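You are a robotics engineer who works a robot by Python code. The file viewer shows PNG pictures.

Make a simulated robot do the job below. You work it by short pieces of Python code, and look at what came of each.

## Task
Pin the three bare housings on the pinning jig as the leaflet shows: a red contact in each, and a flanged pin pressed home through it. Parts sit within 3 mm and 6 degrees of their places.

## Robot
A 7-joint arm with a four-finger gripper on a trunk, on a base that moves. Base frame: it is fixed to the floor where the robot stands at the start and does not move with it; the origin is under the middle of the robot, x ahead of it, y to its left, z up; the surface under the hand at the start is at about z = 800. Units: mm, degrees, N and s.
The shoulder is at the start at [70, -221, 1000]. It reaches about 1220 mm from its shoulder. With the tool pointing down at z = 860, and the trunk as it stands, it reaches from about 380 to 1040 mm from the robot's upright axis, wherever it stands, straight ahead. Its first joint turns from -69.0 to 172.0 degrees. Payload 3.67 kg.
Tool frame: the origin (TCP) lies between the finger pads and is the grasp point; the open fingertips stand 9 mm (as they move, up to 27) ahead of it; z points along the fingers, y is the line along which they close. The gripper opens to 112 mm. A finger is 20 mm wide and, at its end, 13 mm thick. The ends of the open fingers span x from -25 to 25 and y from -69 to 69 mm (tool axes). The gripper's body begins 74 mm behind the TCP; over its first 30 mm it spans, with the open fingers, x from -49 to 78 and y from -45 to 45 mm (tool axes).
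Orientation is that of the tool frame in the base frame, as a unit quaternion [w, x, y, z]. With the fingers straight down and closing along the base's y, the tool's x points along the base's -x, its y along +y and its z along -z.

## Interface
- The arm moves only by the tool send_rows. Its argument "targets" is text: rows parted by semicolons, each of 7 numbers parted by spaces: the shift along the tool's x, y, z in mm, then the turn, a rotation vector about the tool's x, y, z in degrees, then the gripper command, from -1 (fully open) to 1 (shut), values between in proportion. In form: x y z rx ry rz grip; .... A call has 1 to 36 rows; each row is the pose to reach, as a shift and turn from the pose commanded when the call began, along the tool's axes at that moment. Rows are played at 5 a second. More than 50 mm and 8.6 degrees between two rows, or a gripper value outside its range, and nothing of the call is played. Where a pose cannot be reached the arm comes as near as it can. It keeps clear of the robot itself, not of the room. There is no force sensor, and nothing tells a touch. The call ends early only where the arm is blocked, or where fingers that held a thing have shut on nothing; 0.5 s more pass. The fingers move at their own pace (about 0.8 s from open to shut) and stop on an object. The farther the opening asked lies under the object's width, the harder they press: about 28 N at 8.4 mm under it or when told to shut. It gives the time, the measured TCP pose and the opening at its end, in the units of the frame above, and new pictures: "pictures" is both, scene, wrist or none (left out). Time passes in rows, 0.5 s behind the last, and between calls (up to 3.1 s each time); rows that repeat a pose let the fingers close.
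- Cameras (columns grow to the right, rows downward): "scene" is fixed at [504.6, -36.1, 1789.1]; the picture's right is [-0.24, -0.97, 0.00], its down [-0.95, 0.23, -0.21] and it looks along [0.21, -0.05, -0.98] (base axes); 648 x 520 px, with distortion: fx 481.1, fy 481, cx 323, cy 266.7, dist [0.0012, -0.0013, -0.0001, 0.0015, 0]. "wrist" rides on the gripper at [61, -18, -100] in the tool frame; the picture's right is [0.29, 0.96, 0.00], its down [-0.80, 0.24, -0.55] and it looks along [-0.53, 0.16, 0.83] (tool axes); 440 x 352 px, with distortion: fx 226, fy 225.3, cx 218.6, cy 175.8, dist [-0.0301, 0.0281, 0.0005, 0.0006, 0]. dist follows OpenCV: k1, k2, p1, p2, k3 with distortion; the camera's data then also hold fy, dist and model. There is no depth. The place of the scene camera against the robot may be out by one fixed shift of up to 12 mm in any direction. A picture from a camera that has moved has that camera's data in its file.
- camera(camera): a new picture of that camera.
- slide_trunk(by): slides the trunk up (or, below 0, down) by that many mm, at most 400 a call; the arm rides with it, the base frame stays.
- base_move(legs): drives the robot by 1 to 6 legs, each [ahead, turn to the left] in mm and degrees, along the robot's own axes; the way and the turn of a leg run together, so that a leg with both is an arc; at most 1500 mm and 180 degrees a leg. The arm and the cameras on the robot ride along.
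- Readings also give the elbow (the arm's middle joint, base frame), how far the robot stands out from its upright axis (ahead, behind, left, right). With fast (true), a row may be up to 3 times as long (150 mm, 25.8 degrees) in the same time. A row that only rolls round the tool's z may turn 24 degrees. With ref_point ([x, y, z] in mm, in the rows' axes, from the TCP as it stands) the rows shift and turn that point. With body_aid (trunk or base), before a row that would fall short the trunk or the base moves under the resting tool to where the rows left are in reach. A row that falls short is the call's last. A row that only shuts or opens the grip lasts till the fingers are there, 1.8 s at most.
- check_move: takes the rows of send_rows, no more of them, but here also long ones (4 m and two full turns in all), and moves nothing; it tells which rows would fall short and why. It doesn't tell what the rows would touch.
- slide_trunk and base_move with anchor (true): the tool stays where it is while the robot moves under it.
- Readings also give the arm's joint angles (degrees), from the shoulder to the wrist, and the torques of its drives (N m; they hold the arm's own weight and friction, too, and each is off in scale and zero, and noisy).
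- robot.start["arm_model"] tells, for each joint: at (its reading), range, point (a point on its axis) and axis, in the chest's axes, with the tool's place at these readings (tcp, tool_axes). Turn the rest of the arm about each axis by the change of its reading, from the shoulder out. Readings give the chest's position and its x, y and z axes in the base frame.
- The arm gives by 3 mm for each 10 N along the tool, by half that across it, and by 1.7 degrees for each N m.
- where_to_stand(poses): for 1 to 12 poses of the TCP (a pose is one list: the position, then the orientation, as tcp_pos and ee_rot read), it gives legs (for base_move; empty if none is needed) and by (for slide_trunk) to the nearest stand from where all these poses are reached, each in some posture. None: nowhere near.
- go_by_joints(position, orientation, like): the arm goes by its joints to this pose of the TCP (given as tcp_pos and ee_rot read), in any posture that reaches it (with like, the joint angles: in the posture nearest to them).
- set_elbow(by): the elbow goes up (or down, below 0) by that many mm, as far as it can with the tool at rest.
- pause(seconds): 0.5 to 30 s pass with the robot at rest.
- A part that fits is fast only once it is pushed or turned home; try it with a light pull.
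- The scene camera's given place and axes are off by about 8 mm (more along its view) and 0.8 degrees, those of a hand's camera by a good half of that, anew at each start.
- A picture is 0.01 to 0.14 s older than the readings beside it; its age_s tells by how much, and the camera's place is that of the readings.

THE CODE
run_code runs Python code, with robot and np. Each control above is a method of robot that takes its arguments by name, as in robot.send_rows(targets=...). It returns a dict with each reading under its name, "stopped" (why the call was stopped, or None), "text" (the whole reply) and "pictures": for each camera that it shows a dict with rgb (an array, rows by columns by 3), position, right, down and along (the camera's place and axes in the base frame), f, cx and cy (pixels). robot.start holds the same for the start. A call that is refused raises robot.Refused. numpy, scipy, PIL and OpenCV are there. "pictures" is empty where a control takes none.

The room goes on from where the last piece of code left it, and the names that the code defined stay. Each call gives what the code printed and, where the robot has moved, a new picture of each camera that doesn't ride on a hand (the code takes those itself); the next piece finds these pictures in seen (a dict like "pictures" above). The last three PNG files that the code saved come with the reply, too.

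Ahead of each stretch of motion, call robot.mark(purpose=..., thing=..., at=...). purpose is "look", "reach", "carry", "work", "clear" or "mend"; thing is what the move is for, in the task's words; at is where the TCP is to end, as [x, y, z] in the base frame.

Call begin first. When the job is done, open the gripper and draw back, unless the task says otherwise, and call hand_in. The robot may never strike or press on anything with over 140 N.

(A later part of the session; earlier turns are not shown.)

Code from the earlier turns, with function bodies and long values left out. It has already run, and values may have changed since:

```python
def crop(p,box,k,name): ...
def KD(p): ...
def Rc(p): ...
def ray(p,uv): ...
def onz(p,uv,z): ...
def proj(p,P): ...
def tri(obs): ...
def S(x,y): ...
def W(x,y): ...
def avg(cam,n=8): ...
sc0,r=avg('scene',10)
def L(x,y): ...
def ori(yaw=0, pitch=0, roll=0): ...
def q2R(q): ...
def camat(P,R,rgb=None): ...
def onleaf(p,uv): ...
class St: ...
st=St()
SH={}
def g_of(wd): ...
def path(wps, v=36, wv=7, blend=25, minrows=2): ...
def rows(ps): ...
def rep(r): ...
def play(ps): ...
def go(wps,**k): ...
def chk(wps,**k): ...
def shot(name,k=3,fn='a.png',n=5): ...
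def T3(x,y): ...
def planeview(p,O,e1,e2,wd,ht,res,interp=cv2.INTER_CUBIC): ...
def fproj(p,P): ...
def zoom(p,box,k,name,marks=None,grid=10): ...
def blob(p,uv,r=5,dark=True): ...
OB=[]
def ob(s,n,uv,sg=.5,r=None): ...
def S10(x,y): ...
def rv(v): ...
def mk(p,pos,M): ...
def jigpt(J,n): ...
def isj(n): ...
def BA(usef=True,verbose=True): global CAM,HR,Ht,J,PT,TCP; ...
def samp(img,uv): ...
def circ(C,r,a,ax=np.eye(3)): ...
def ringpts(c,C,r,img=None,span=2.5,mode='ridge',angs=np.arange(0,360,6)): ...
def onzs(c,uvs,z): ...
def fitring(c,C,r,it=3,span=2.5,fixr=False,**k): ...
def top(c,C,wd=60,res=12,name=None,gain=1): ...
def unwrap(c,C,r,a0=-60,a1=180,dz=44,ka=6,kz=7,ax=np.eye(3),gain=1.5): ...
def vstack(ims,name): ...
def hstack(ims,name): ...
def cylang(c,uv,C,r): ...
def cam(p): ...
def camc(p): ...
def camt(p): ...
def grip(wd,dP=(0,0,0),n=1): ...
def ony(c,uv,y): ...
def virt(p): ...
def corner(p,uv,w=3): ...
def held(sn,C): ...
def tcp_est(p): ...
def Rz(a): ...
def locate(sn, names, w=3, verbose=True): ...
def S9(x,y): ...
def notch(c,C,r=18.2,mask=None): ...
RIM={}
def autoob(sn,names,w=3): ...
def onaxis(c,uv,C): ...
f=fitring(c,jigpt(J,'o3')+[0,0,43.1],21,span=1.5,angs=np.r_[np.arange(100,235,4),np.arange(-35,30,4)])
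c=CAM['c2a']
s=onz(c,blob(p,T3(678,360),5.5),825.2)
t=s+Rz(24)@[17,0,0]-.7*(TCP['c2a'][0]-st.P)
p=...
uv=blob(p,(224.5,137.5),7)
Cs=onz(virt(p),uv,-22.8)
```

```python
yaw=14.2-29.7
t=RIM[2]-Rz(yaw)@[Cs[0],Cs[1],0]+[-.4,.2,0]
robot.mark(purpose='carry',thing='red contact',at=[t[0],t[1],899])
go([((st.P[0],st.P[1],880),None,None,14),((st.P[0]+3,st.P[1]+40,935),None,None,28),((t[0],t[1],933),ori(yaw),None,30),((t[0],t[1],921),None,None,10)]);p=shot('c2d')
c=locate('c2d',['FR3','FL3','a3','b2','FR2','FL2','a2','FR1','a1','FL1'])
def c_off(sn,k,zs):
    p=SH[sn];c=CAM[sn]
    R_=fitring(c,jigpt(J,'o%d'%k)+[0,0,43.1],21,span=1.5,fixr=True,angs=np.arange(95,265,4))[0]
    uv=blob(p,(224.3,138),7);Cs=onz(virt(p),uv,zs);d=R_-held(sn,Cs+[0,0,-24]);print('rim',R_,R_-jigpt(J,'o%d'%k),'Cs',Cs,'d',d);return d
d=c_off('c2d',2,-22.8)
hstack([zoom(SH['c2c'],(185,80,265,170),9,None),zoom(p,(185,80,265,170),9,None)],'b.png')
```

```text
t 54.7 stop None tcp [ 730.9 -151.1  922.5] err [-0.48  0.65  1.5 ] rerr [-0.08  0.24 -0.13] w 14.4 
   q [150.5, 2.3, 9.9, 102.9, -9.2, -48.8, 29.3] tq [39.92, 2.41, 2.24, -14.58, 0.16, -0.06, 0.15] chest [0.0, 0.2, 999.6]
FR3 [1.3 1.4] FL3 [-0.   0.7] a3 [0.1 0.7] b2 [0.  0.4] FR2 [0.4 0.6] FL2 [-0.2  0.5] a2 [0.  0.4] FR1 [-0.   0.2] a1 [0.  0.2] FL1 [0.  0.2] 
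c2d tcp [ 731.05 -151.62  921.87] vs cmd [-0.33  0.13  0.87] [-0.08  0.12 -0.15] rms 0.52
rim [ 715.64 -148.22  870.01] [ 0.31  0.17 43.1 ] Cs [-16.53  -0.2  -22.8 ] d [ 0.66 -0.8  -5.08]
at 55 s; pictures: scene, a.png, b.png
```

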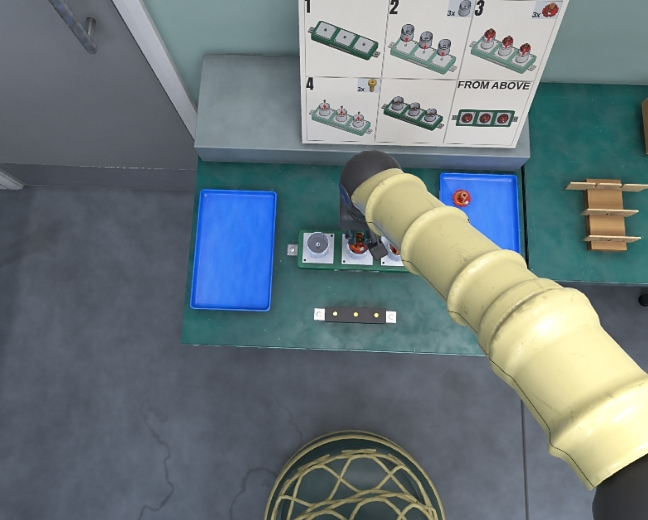

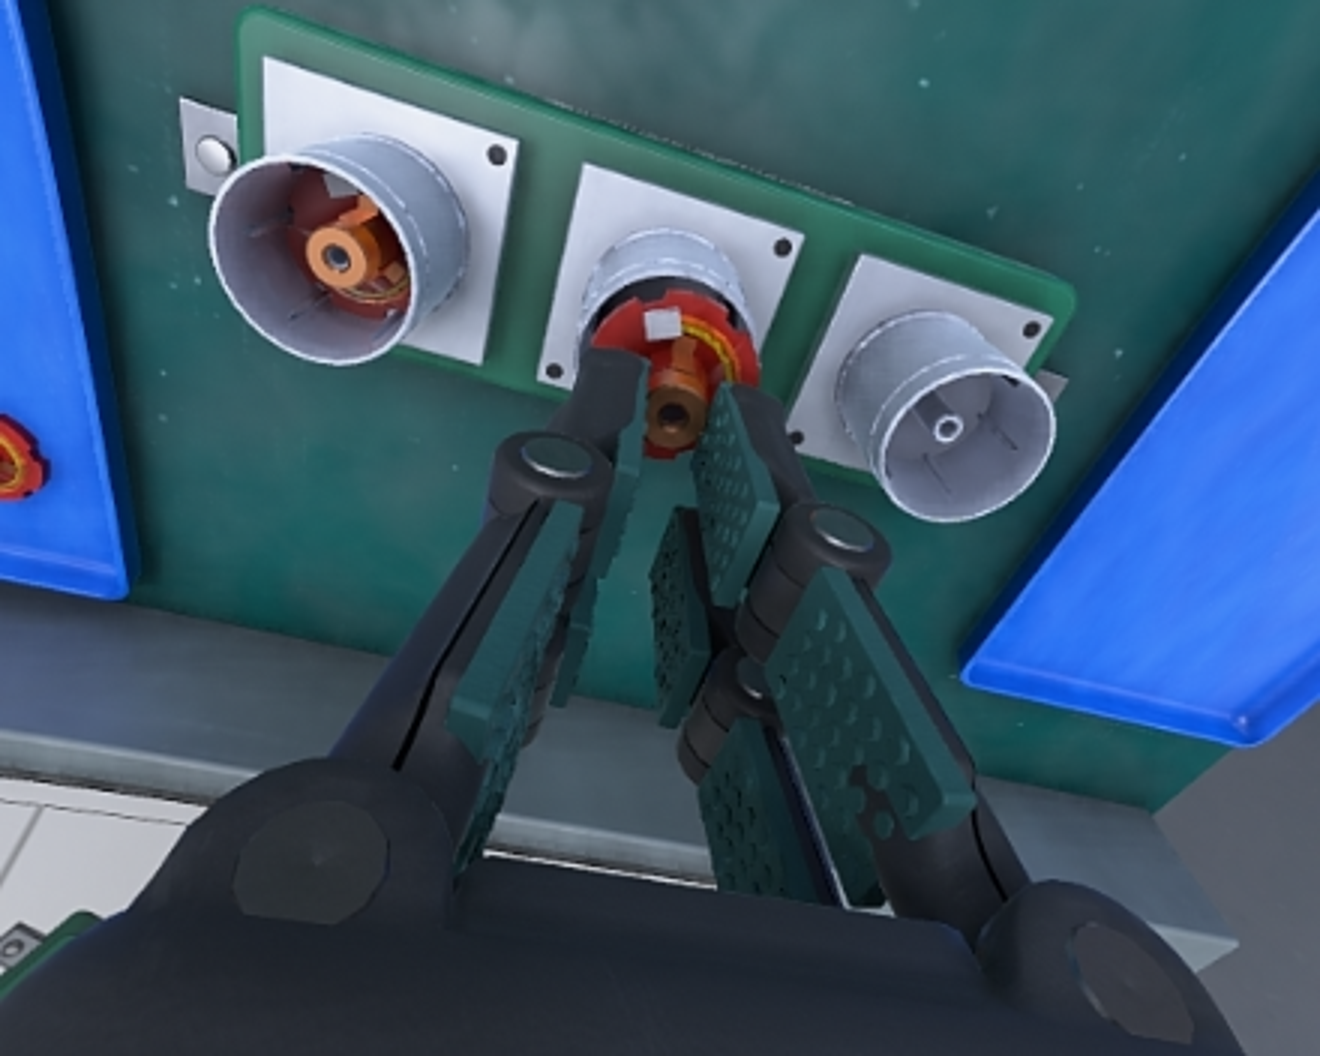

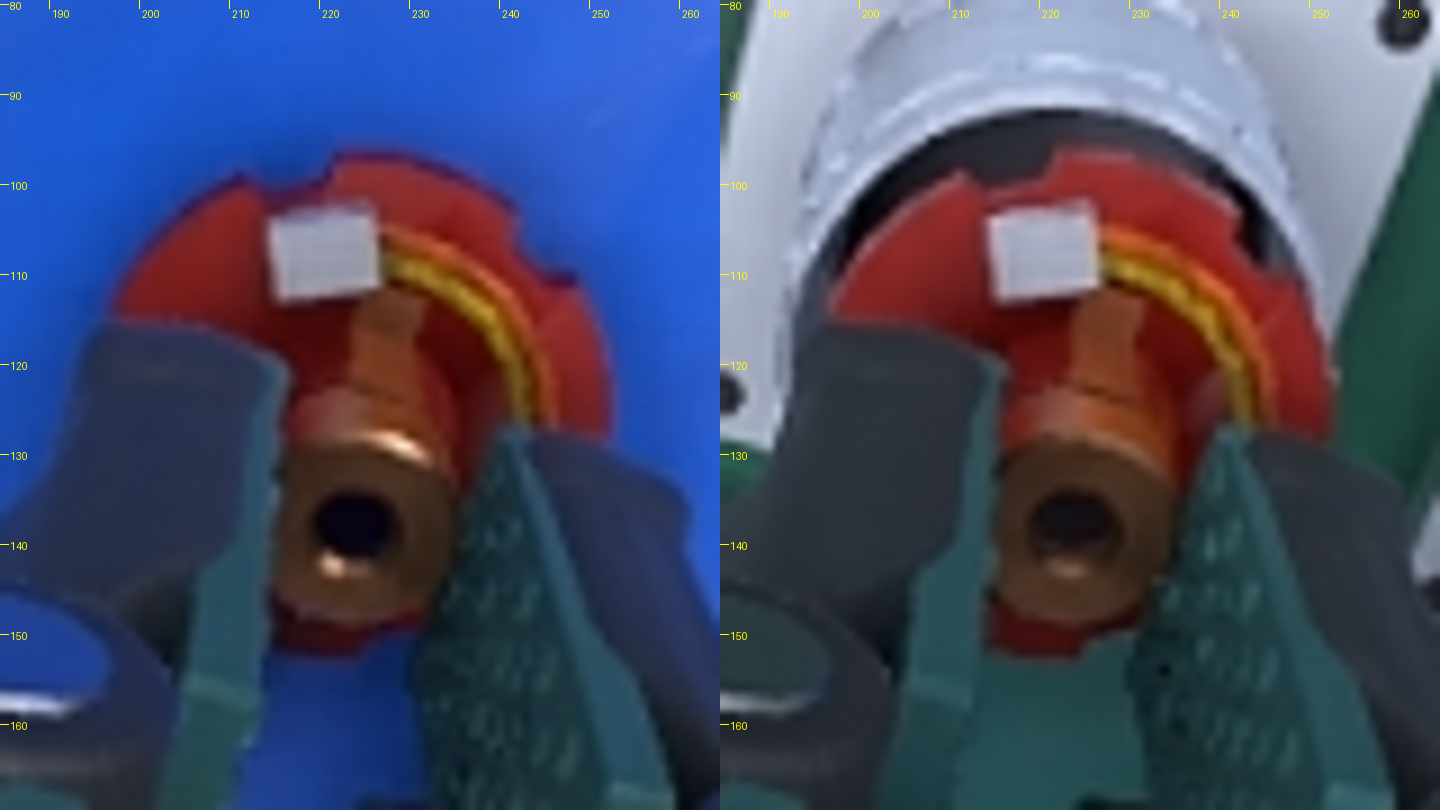

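```python
P=st.P+[.55,-.7,0]
go([((P[0],P[1],918),None,None,5),((P[0],P[1],899),None,None,6)]);p=shot('c2e',fn=None)
c=locate('c2e',['FR3','FL3','a3','b2','FR2','FL2','a2','FR1','a1','FL1']);d=c_off('c2e',2,-22.8)
if np.hypot(*d[:2])<1.2 and TCP['c2e'][0][2]<901:
    grip(22);p=shot('c2f');c=locate('c2f',['FR3','FL3','a3','FR2','FL2','a2','FR1','a1','FL1'])
hstack([zoom(SH['c2e'],(185,80,265,170),9,None),zoom(p,(185,80,265,170),9,None)],'b.png')
```

```text
t 56.2 stop None tcp [ 733.2 -151.8  900.3] err [1.27 0.65 1.3 ] rerr [-0.08  0.24 -0.13] w 14.4 
   q [148.8, 2.0, 9.6, 103.3, -9.3, -46.7, 29.3] tq [40.74, 3.12, 2.48, -14.19, -0.01, -0.17, 0.05] chest [0.1, 0.3, 999.6]
FR3 [ 0.5 -0.4] FL3 [-0.4 -0.6] a3 [-0.3 -0.7] b2 [-0.1 -0.4] FR2 [ 0.1 -0.7] FL2 [-0.3 -0.7] a2 [-0.1 -0.6] FR1 [-0.1 -1.1] a1 [ 0.6 -0.7] FL1 [ 0.2 -0.9] 
c2e tcp [ 732.97 -152.01  899.41] vs cmd [1.04 0.44 0.41] [-0.11  0.11 -0.14] rms 0.61
rim [ 715.31 -148.17  870.01] [-0.03  0.22 43.1 ] Cs [-16.49  -0.21 -22.8 ] d [-1.65 -0.31 17.39]
at 56 s; pictures: scene, b.png
```

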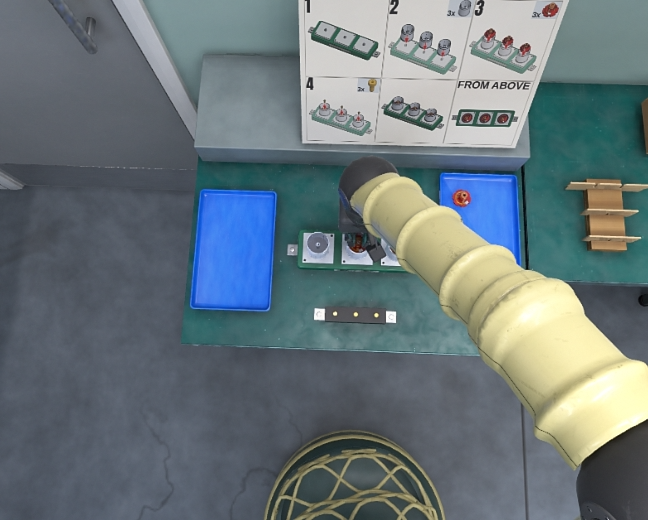

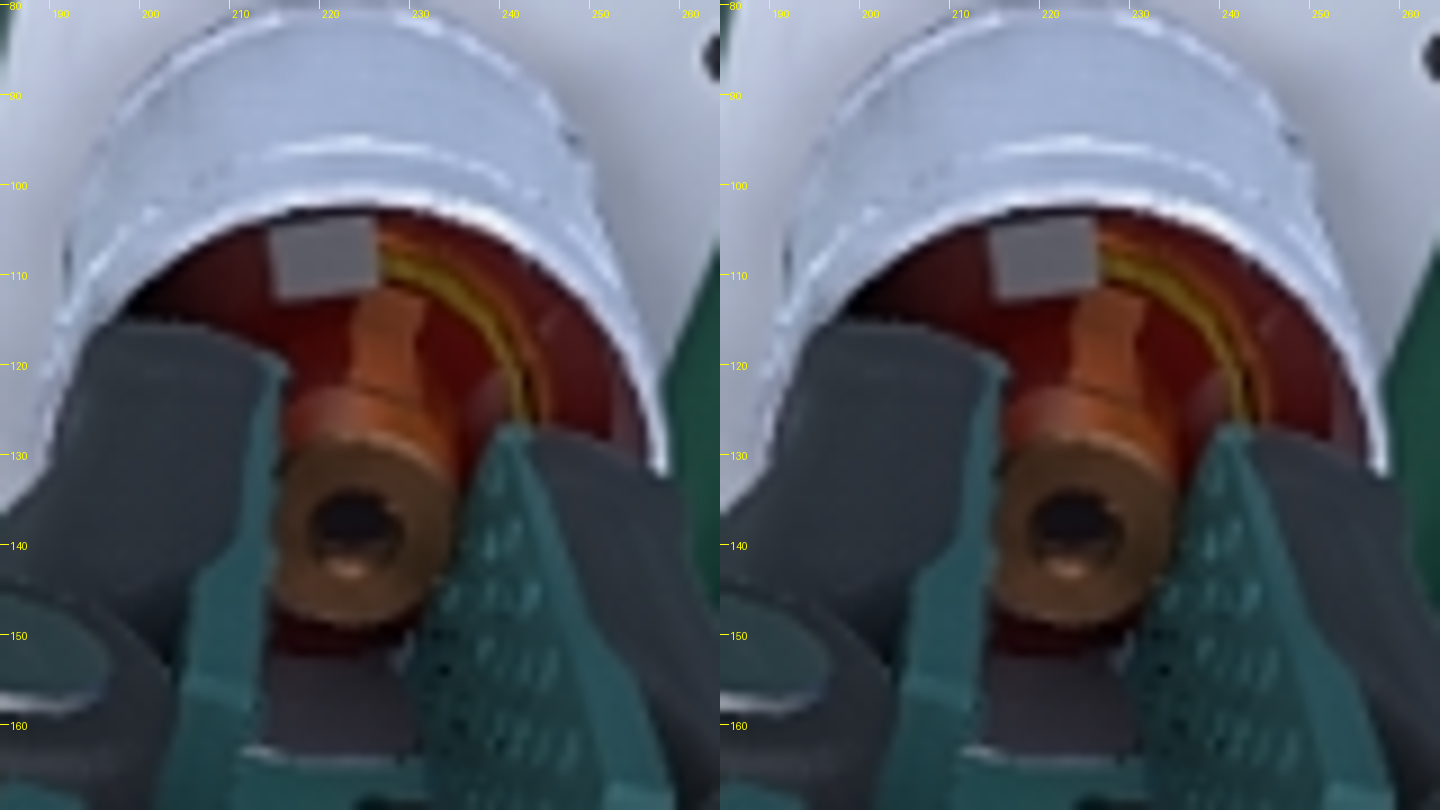

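```python
grip(22,dP=(-.7,0,0));p=shot('c2f');c=locate('c2f',['FR3','FL3','a3','FR2','FL2','a2','FR1','a1','FL1'])
hstack([zoom(SH['c3f'],(185,80,265,170),9,None),zoom(p,(185,80,265,170),9,None)],'b.png')
```

```text
t 56.8 stop None tcp [ 732.  -151.7  900.1] err [0.77 0.75 1.1 ] rerr [-0.08  0.24 -0.13] w 21.8 
   q [148.9, 2.0, 9.6, 103.5, -9.3, -46.5, 29.3] tq [40.4, 3.0, 2.14, -13.43, -0.03, -0.17, 0.02] chest [-0.1, 0.3, 999.6]
FR3 [-0.9 -0.1] FL3 [-1.5 -0.2] a3 [-1.5 -0.2] FR2 [-0.9 -0.2] FL2 [-0.8 -0.5] a2 [-0.8 -0.2] FR1 [-0.8 -0.7] a1 [-0.2 -0.2] FL1 [-0.4 -0.5] 
c2f tcp [ 731.75 -151.5   899.16] vs cmd [0.52 0.96 0.16] [-0.08  0.09 -0.15] rms 0.62
at 57 s; pictures: scene, a.png, b.png
```

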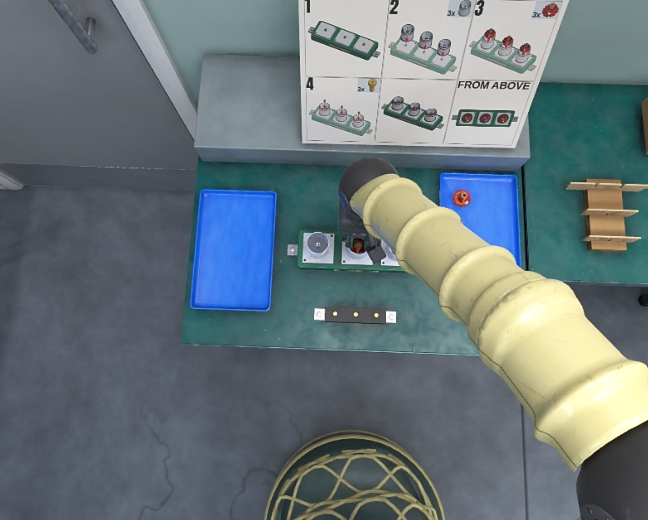

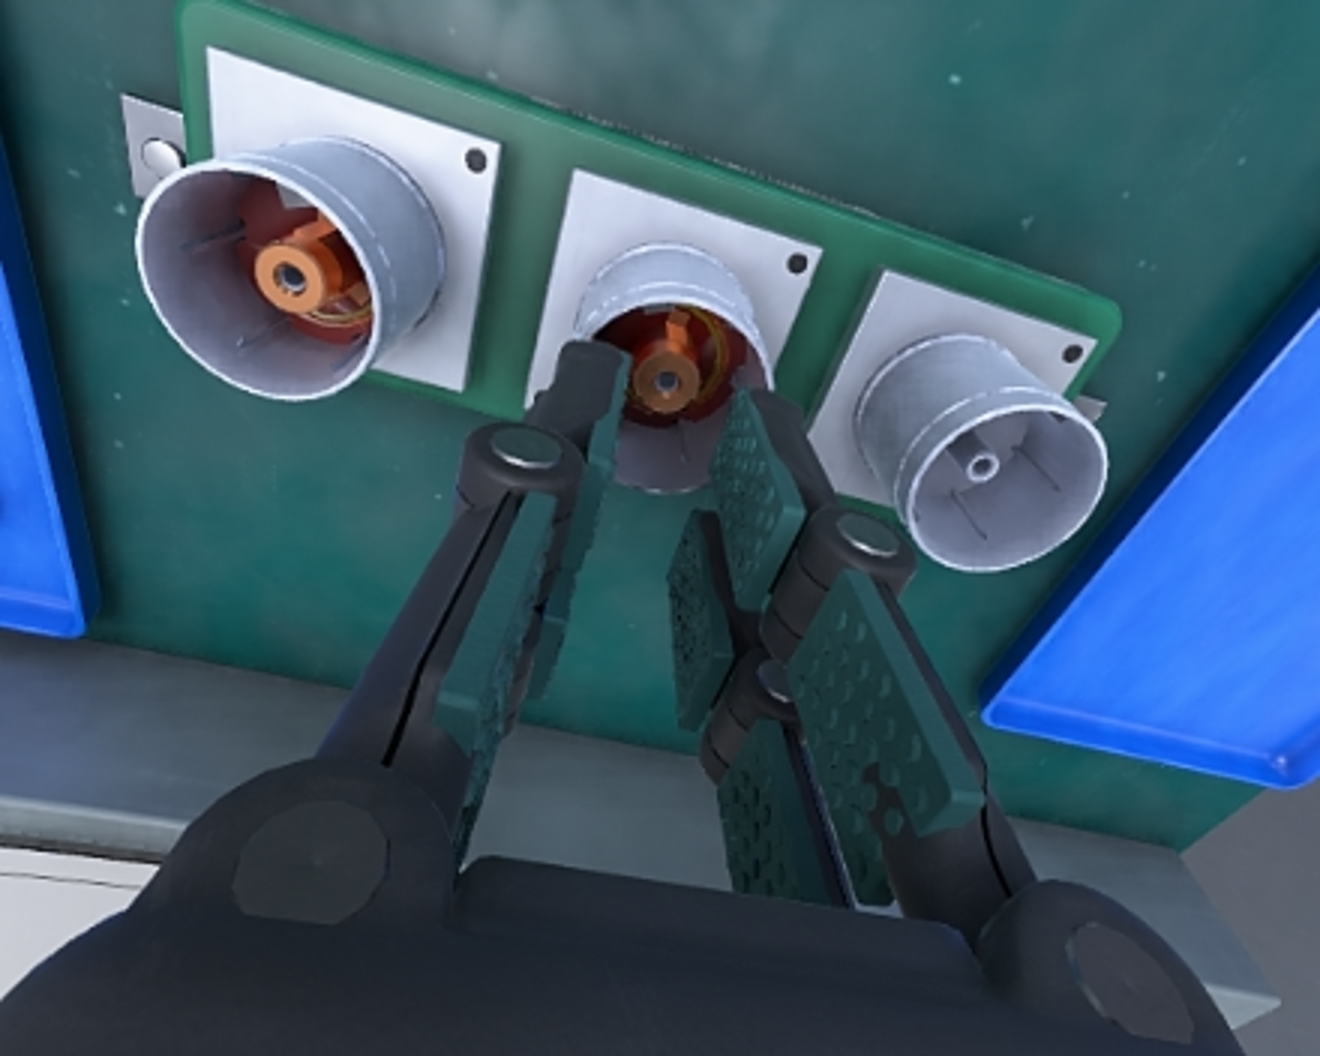

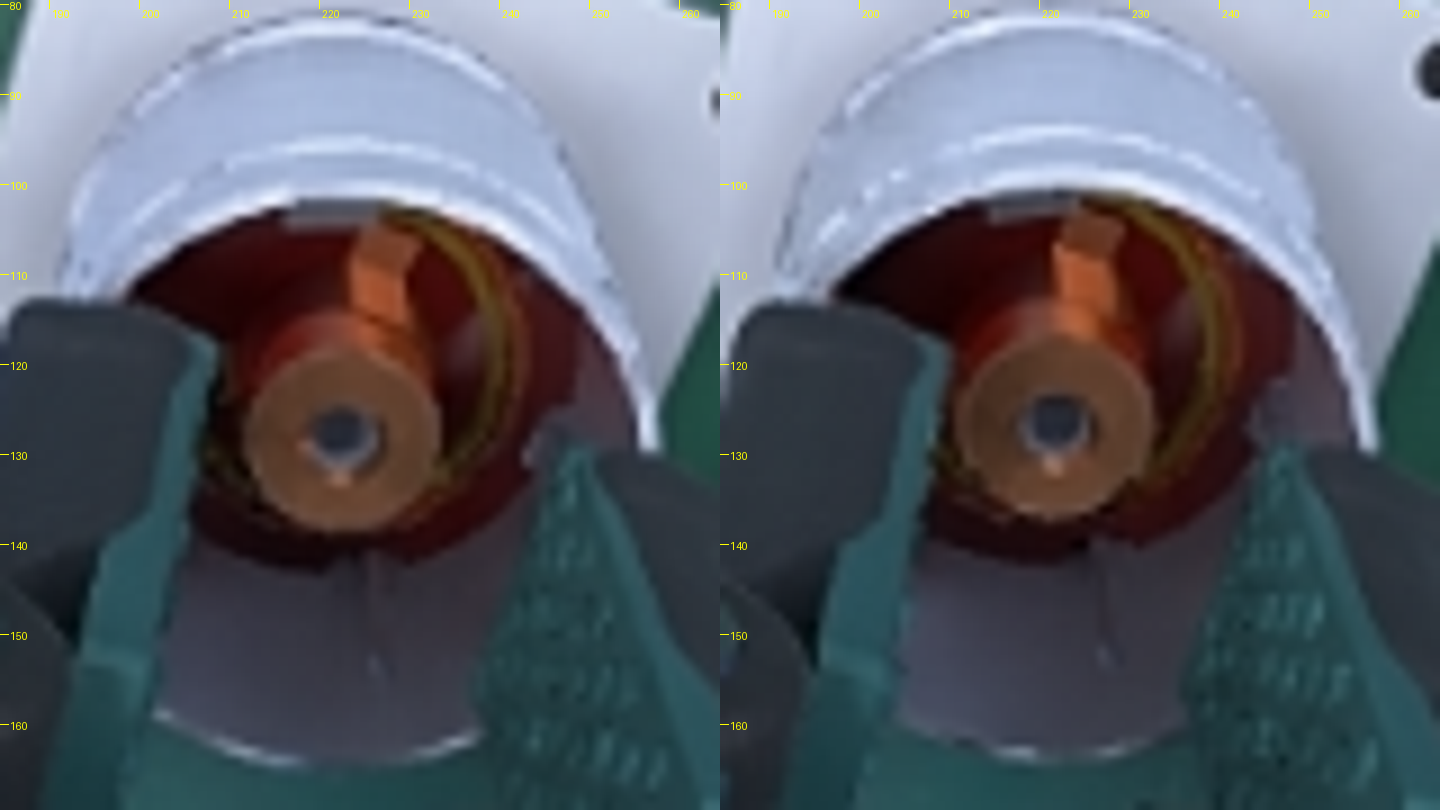

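```python
fw=Rz(J[2])@[1,0,0]
s=PT['c1'];print(s)
for sn,uv in [('c2a',(505,733)),('c2a',(680,872)),('c2a',(100,385)),('c3d',(330,633)),('c3d',(440,662)),('c3e',(300,676)),('j1',(345,568)),('j1',(860,714))]:
    print(sn,(onz(CAM[sn],T3(*uv),799)-s)@fw)
print('leaflet',(PT['L1']-s)@fw,(PT['L6']-s)@fw)
for z in (860,870,875): print(z,(onz(CAM['sc'],(400,153),z)-s)@fw,(onz(CAM['j1'],T3(600,750),z)-s)@fw)
c=CAM['c3d'];print(notch(c,s+[0,0,-17.3]),notch(CAM['c3e'],s+[0,0,-17.3]))
zoom(sc0,(420,130,540,220),10,'a.png')
```

```text
[ 774.56 -389.21  824.81]
c2a 70.10767987226049
c2a 67.25300440965043
c2a 67.52131284685755
c3d 67.02136770229629
c3d 68.85419439308828
c3e 68.85017679615248
j1 68.14725201518323
j1 64.39718246179794
leaflet 81.07947261433169 79.25522158837946
860 70.4341616655417 66.65517856365405
870 65.66110742324615 54.36861381700082
875 63.274580302098485 48.2253314436741
[(30.5, 30.5, 25.5), (-154.5, 25.5, 12.5), (-91.5, 28.5, 26.5), (-18.8, 41.2, 16.0)] [(-156.2, 23.8, 1.0), (-89.8, 30.2, 31.0), (7.8, 7.8, 76.0)]
at 57 s; pictures: a.png
```

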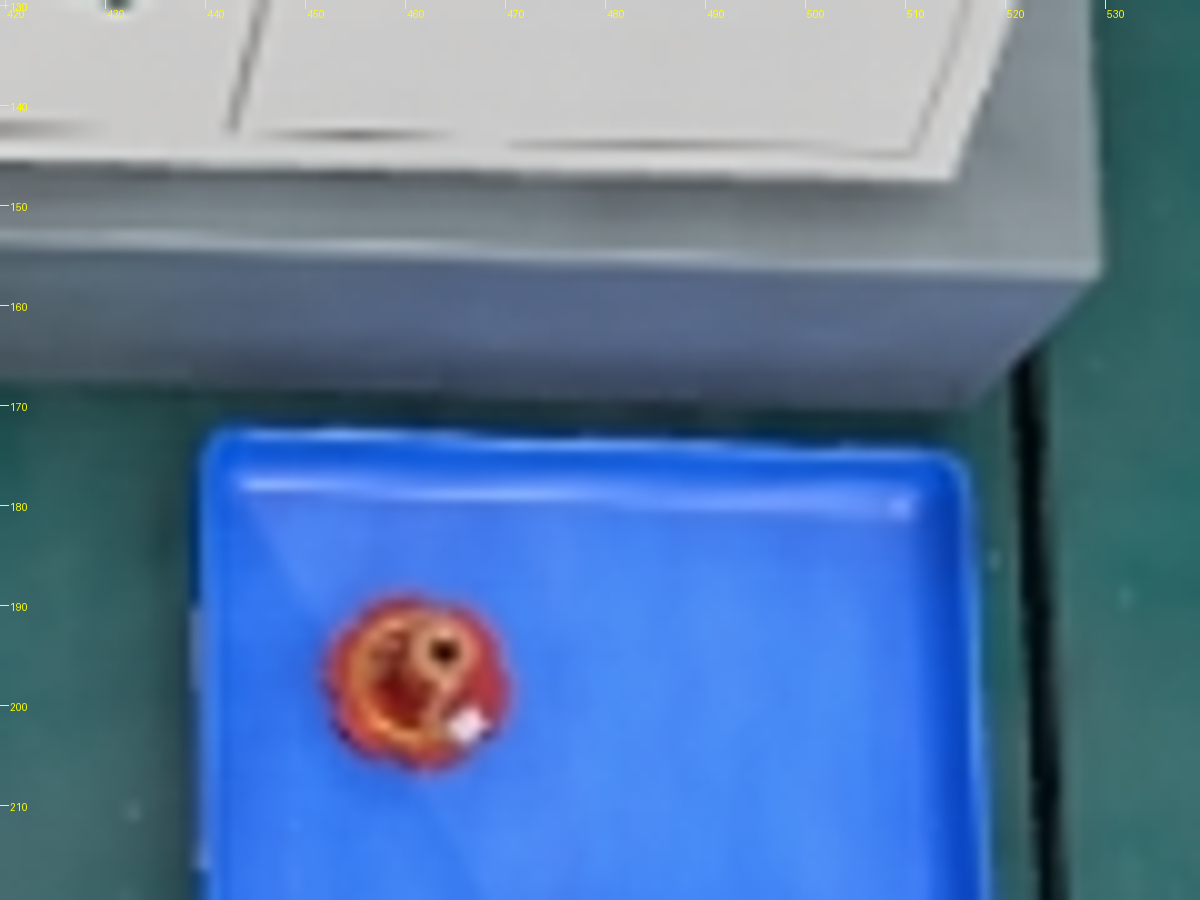

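```python
t=s+Rz(-7)@[17,0,0]
robot.mark(purpose='reach',thing='red contact',at=[t[0],t[1],848])
go([((st.P[0],st.P[1],922),None,None,14),((t[0]-12,t[1]+50,922),ori(-7),g_of(28),34),((t[0],t[1],876),None,None,20)]);p=shot('c1a')
```

```text
t 59.9 stop None tcp [ 792.9 -390.   877. ] err [1.47 1.28 1.  ] rerr [ 0.12  0.11 -0.22] w 27.8 
   q [142.9, 19.3, 1.0, 91.9, -20.3, -51.6, 9.1] tq [42.78, -11.08, 5.09, -13.82, -0.02, -0.33, 0.07] chest [0.0, 0.3, 999.7]
at 60 s; pictures: scene, a.png
```

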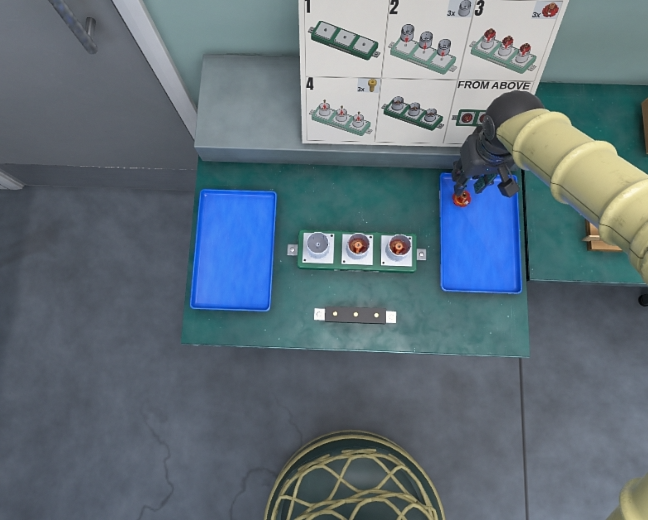

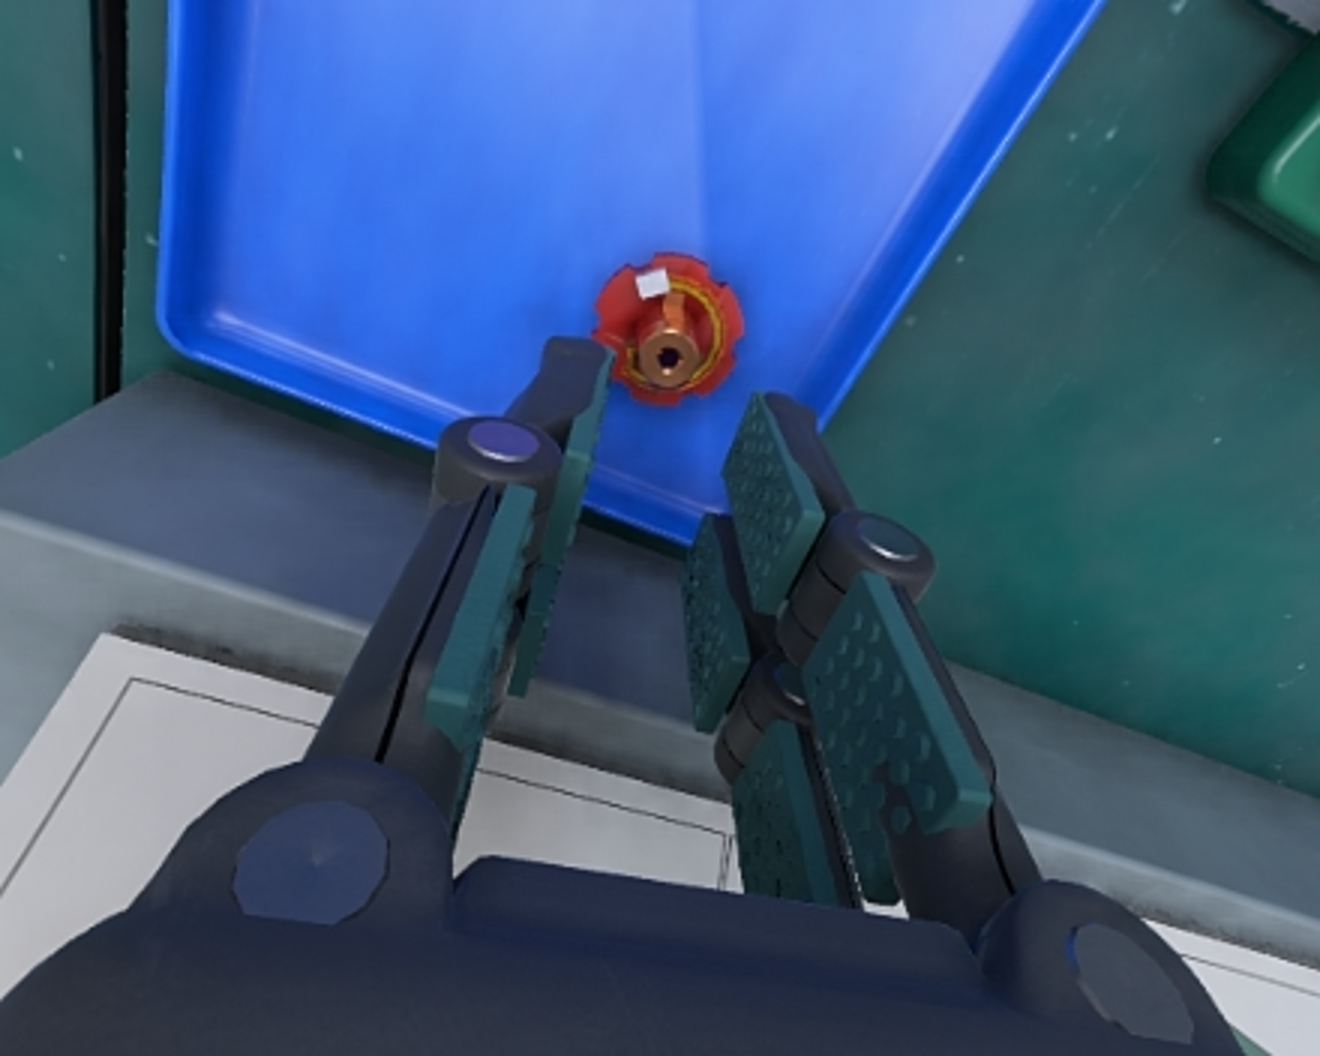

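```python
c=camc(p);s=onz(c,blob(p,T3(668,357),5.5),825);print(s,notch(c,s+[0,0,-17.4]))
s=.7*s+.3*PT['c1']
t=s+Rz(-7)@[17,0,0]
go([((t[0],t[1],848),None,None,12)]);p=shot('c1b',fn=None)
uv=blob(p,(224.5,137.5),7);Cs=onz(virt(p),uv,-22.8);print(Cs)
if abs(Cs[1])<1.5 and abs(Cs[0]+17)<2.5:
    grip(6,dP=Rz(-7)@[0,Cs[1]*.7,0]);p=shot('c1c',fn=None)
hstack([zoom(SH['c1b'],(185,85,265,175),9,None),zoom(p,(185,85,265,175),9,None)],'a.png')
uv=blob(p,(224.5,137.5),7);Cs=onz(virt(p),uv,-22.8);print(Cs,notch(virt(p),Cs+[0,0,-17.3]))
```

```text
[ 773.41 -390.    825.  ] [(28.5, 28.5, 17.5), (88.0, 28.0, 18.5), (149.5, 29.5, 18.5), (-150.5, 29.5, 18.5), (-90.5, 29.5, 16.5), (-59.0, 1.0, 30.5), (-30.5, 29.5, 17.5)]
t 61.0 stop None tcp [ 789.6 -391.9  848.1] err [-1.03 -0.06  0.1 ] rerr [ 0.12  0.11 -0.22] w 27.8 
   q [141.2, 19.3, 0.7, 92.7, -20.4, -49.0, 9.2] tq [42.84, -10.95, 4.58, -14.34, 0.02, -0.14, 0.03] chest [0.0, 0.1, 999.7]
[-16.55   0.66 -22.8 ]
t 61.9 stop None tcp [ 789.3 -391.6  848.1] err [-1.39 -0.22  0.1 ] rerr [ 0.13  0.22 -0.22] w 14.5 
   q [141.2, 19.3, 0.7, 92.7, -20.4, -49.0, 9.2] tq [44.76, -9.93, 5.06, -14.53, -0.02, -0.17, 0.15] chest [0.0, 0.1, 999.7]
[-16.7    0.03 -22.8 ] [(66.0, 6.0, 82.5), (158.2, 38.2, 16.0), (-143.2, 36.8, 16.0), (-49.8, 10.2, 97.0)]
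at 62 s; pictures: scene, a.png
```

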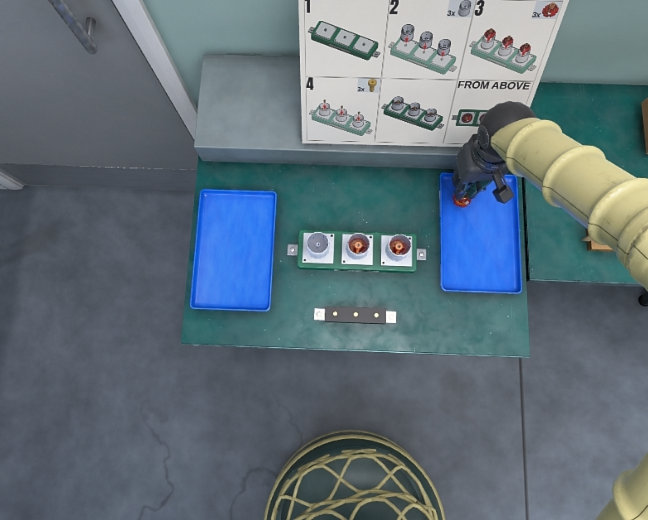

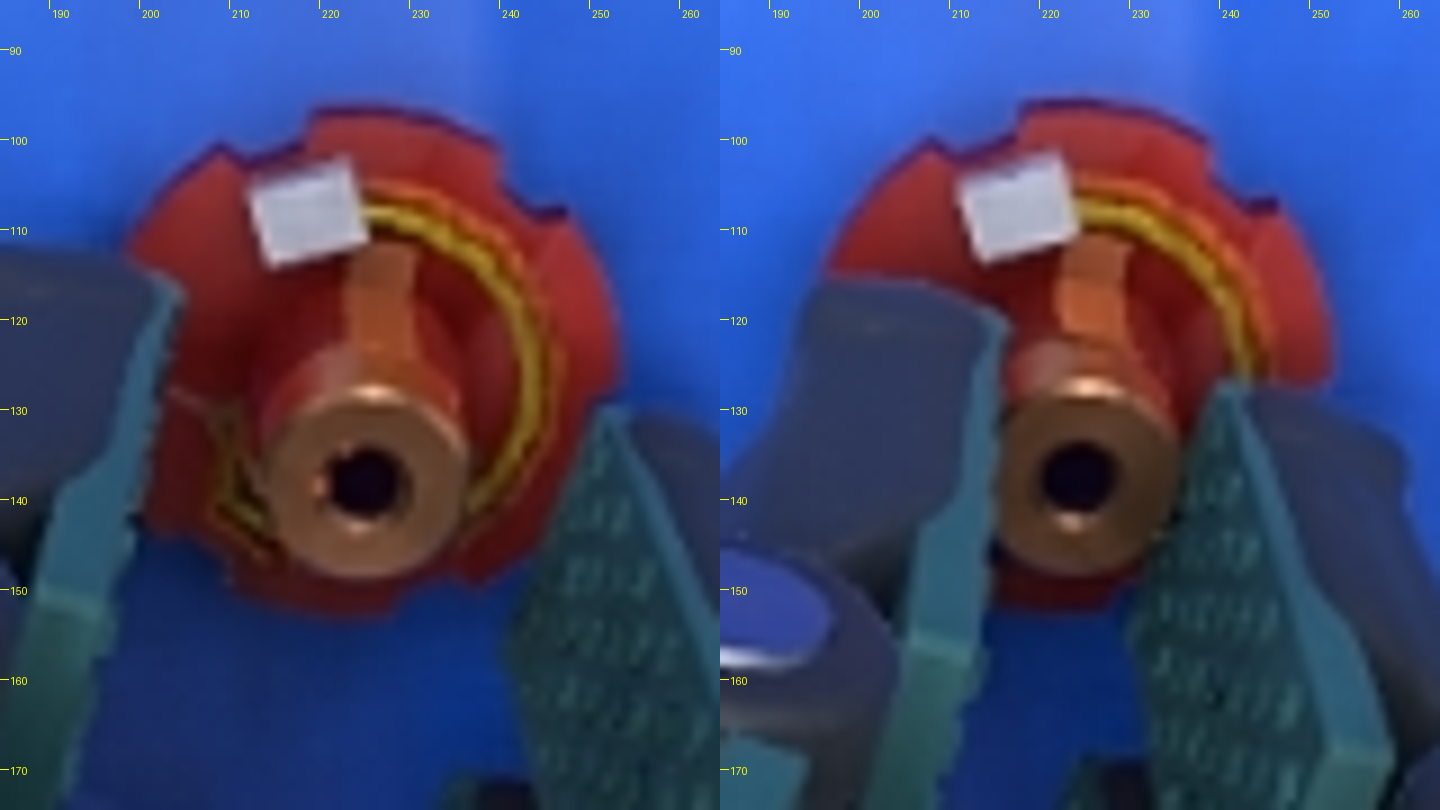

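```python
yaw=14.5-37
RIM[1]=fitring(CAM['c2f'],jigpt(J,'o1')+[0,0,43.1],21,span=1.5)[0];print(RIM[1]-jigpt(J,'o1'))
t=jigpt(J,'o1')+[.1,.6,0]-Rz(yaw)@[Cs[0],Cs[1],0]
robot.mark(purpose='carry',thing='red contact',at=[t[0],t[1],899])
go([((st.P[0]-2,st.P[1],880),None,None,14),((st.P[0]-10,st.P[1]+40,935),None,None,28),((t[0],t[1],933),ori(yaw),None,32),((t[0],t[1],921),None,None,10)]);p=shot('c1d')
c=locate('c1d',['a3','FR2','FL2','a2','FR1','a1','FL1'])
d=c_off('c1d',1,-22.5)
hstack([zoom(SH['c1c'],(185,80,265,170),9,None),zoom(p,(185,80,265,170),9,None)],'b.png')
```

```text
[ 0.01  0.97 43.1 ]
t 65.8 stop None tcp [750.9 -77.5 921.2] err [-1.18  1.67  0.2 ] rerr [ 0.11 -0.02  0.13] w 14.5 
   q [148.4, -3.8, 12.3, 98.2, -4.2, -50.2, 37.5] tq [41.15, 7.52, 0.48, -15.15, -0.03, -0.33, 0.04] chest [0.0, 0.3, 999.6]
a3 [0.4 0.1] FR2 [1.3 0.3] FL2 [0.3 0.3] a2 [0.3 0.4] FR1 [0.8 0.4] a1 [0.3 0.5] FL1 [0.1 0.2] 
c1d tcp [751.64 -78.87 921.06] vs cmd [-0.44  0.3   0.06] [0.03 0.   0.12] rms 0.6
rim [736.45 -72.94 870.01] [-0.11  0.42 43.1 ] Cs [-17.18  -0.19 -22.5 ] d [ 0.78 -0.46 -4.55]
at 66 s; pictures: scene, a.png, b.png
```

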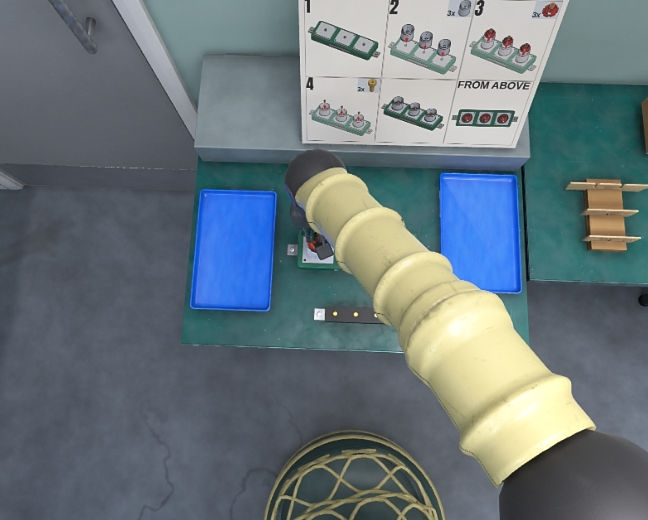

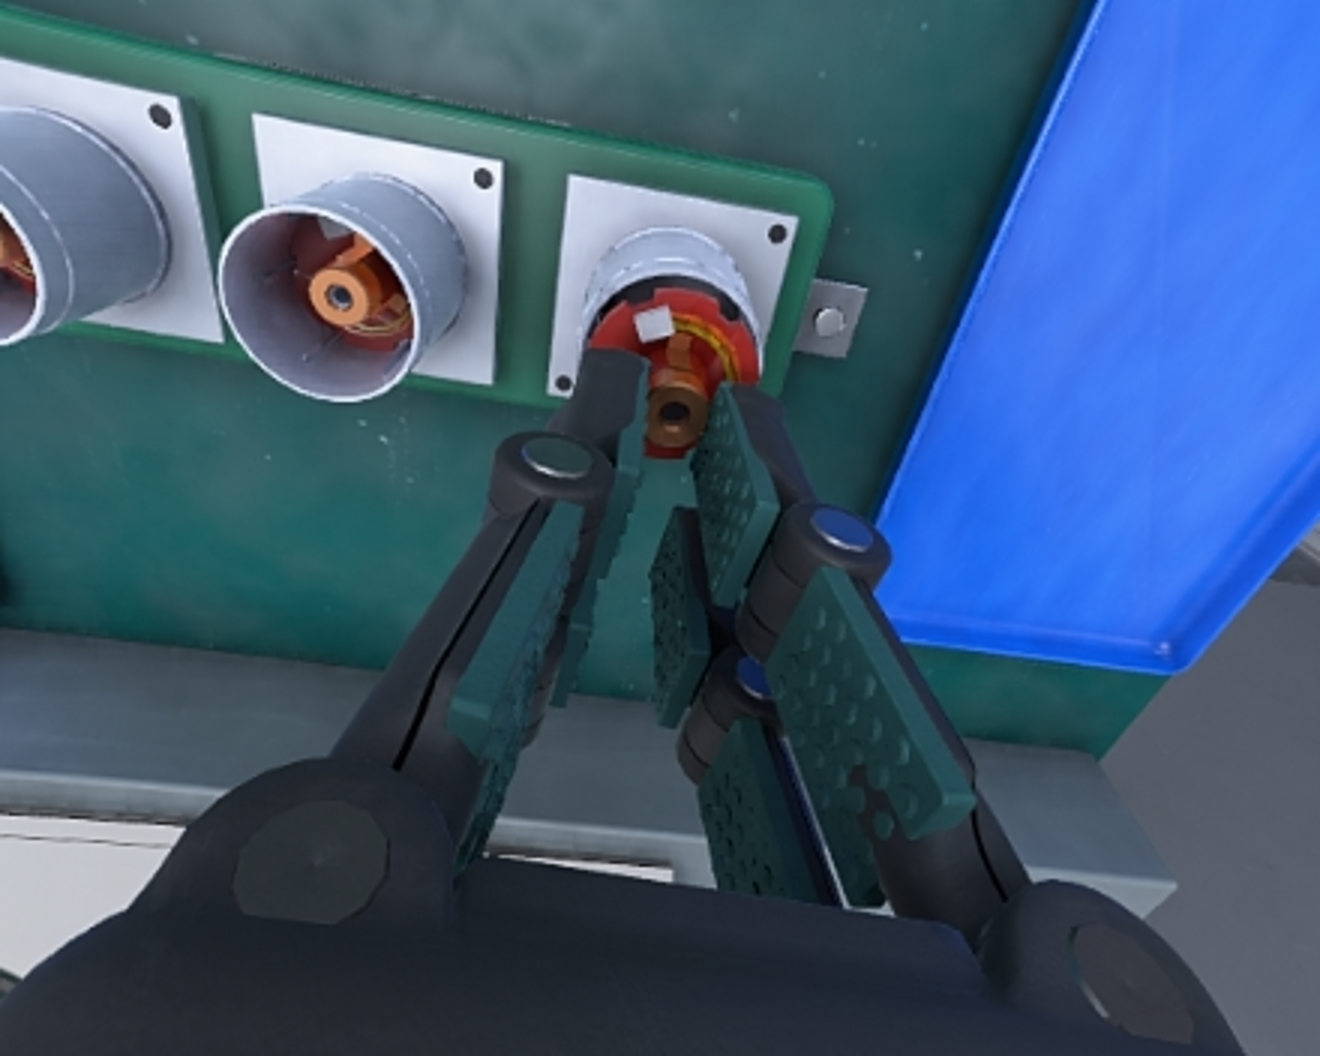

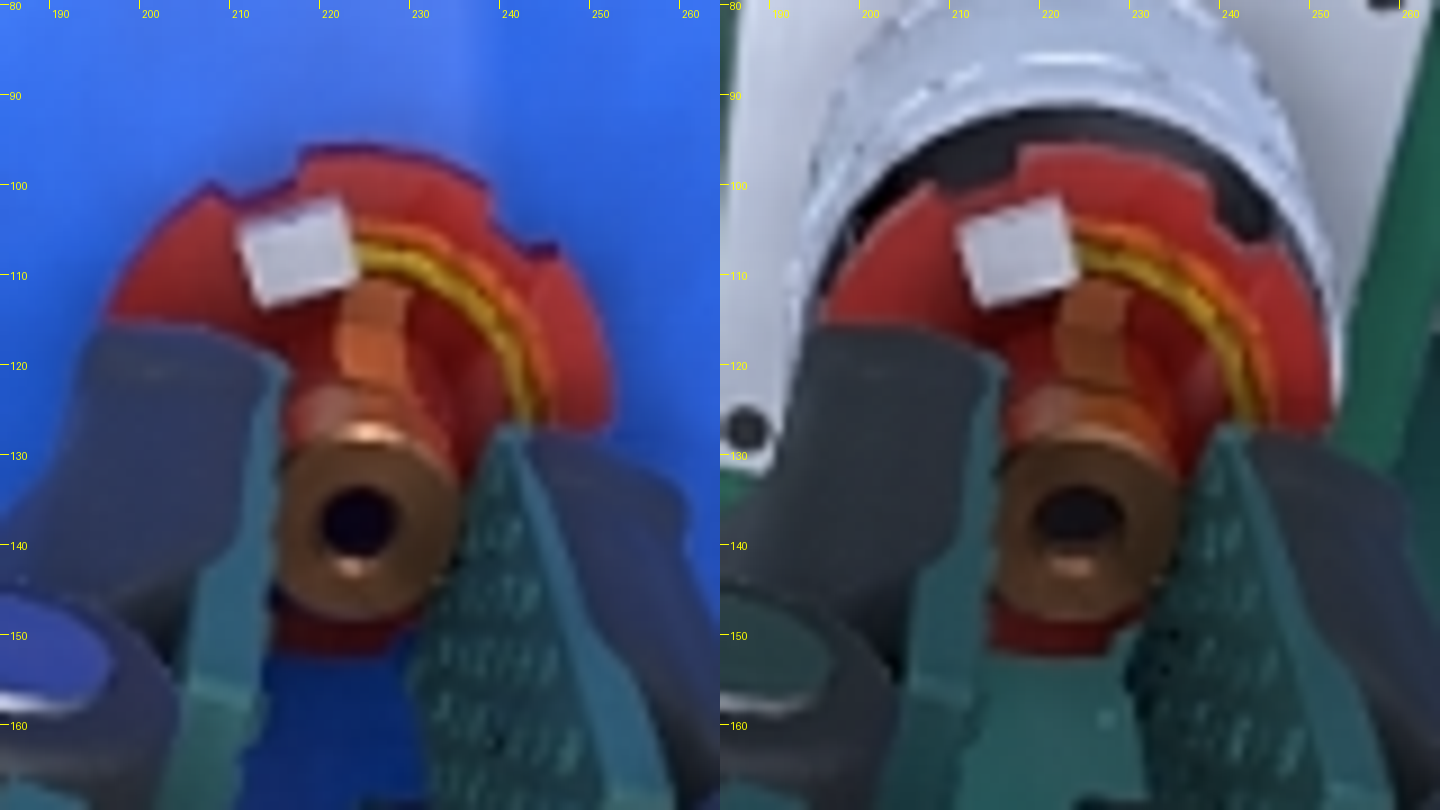

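```python
P=st.P+[.35,-.2,0]
go([((P[0],P[1],918),None,None,5),((P[0],P[1],899.3),None,None,6)]);p=shot('c1e',fn=None)
c=locate('c1e',['a3','FL3','FR2','FL2','a2','FR1','a1','FL1','b1']);d=c_off('c1e',1,-22.5)
if np.hypot(*d[:2])<1.8 and TCP['c1e'][0][2]<901:
    grip(22);p=shot('c1f');c=locate('c1f',['a3','FL3','FR2','FL2','a2','FR1','a1','FL1'])
hstack([zoom(SH['c1e'],(185,80,265,170),9,None),zoom(p,(185,80,265,170),9,None)],'b.png')
```

```text
t 67.3 stop None tcp [752.5 -78.2 900.6] err [0.07 1.17 1.3 ] rerr [ 0.11 -0.02  0.13] w 14.5 
   q [146.9, -4.2, 12.1, 98.6, -4.2, -48.3, 37.5] tq [42.33, 7.43, 0.77, -14.81, 0.06, -0.24, 0.04] chest [0.1, 0.3, 999.6]
a3 [-0.5 -0.5] FL3 [-0.3 -1.3] FR2 [ 0.1 -0.8] FL2 [-0.4 -0.7] a2 [-0.6 -0.6] FR1 [ 0.1 -0.8] a1 [-0.2 -0.4] FL1 [-0.5 -0.4] b1 [0.5 0.7] 
c1e tcp [752.98 -78.76 899.73] vs cmd [0.55 0.62 0.43] [0.03 0.01 0.06] rms 1.22
rim [737.61 -73.17 870.01] [ 1.05  0.18 43.1 ] Cs [-17.15  -0.2  -22.5 ] d [ 0.58 -0.8  16.78]
t 67.8 stop None tcp [752.5 -78.4 900.8] err [0.07 0.97 1.5 ] rerr [ 0.11 -0.02  0.13] w 21.8 
   q [146.8, -4.2, 12.0, 98.6, -4.2, -48.2, 37.4] tq [41.21, 7.48, 0.92, -14.88, 0.07, -0.28, 0.11] chest [-0.1, 0.4, 999.6]
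a3 [ 0.1 -0.2] FL3 [-0.3 -1.4] FR2 [ 0.2 -0.9] FL2 [-0.3 -0.8] a2 [-0.4 -0.6] FR1 [ 0.1 -0.7] a1 [ 0.  -0.4] FL1 [-0.1 -0.6] 
c1f tcp [752.97 -78.91 899.95] vs cmd [0.54 0.47 0.65] [-0.   -0.    0.05] rms 0.71
at 68 s; pictures: scene, a.png, b.png
```

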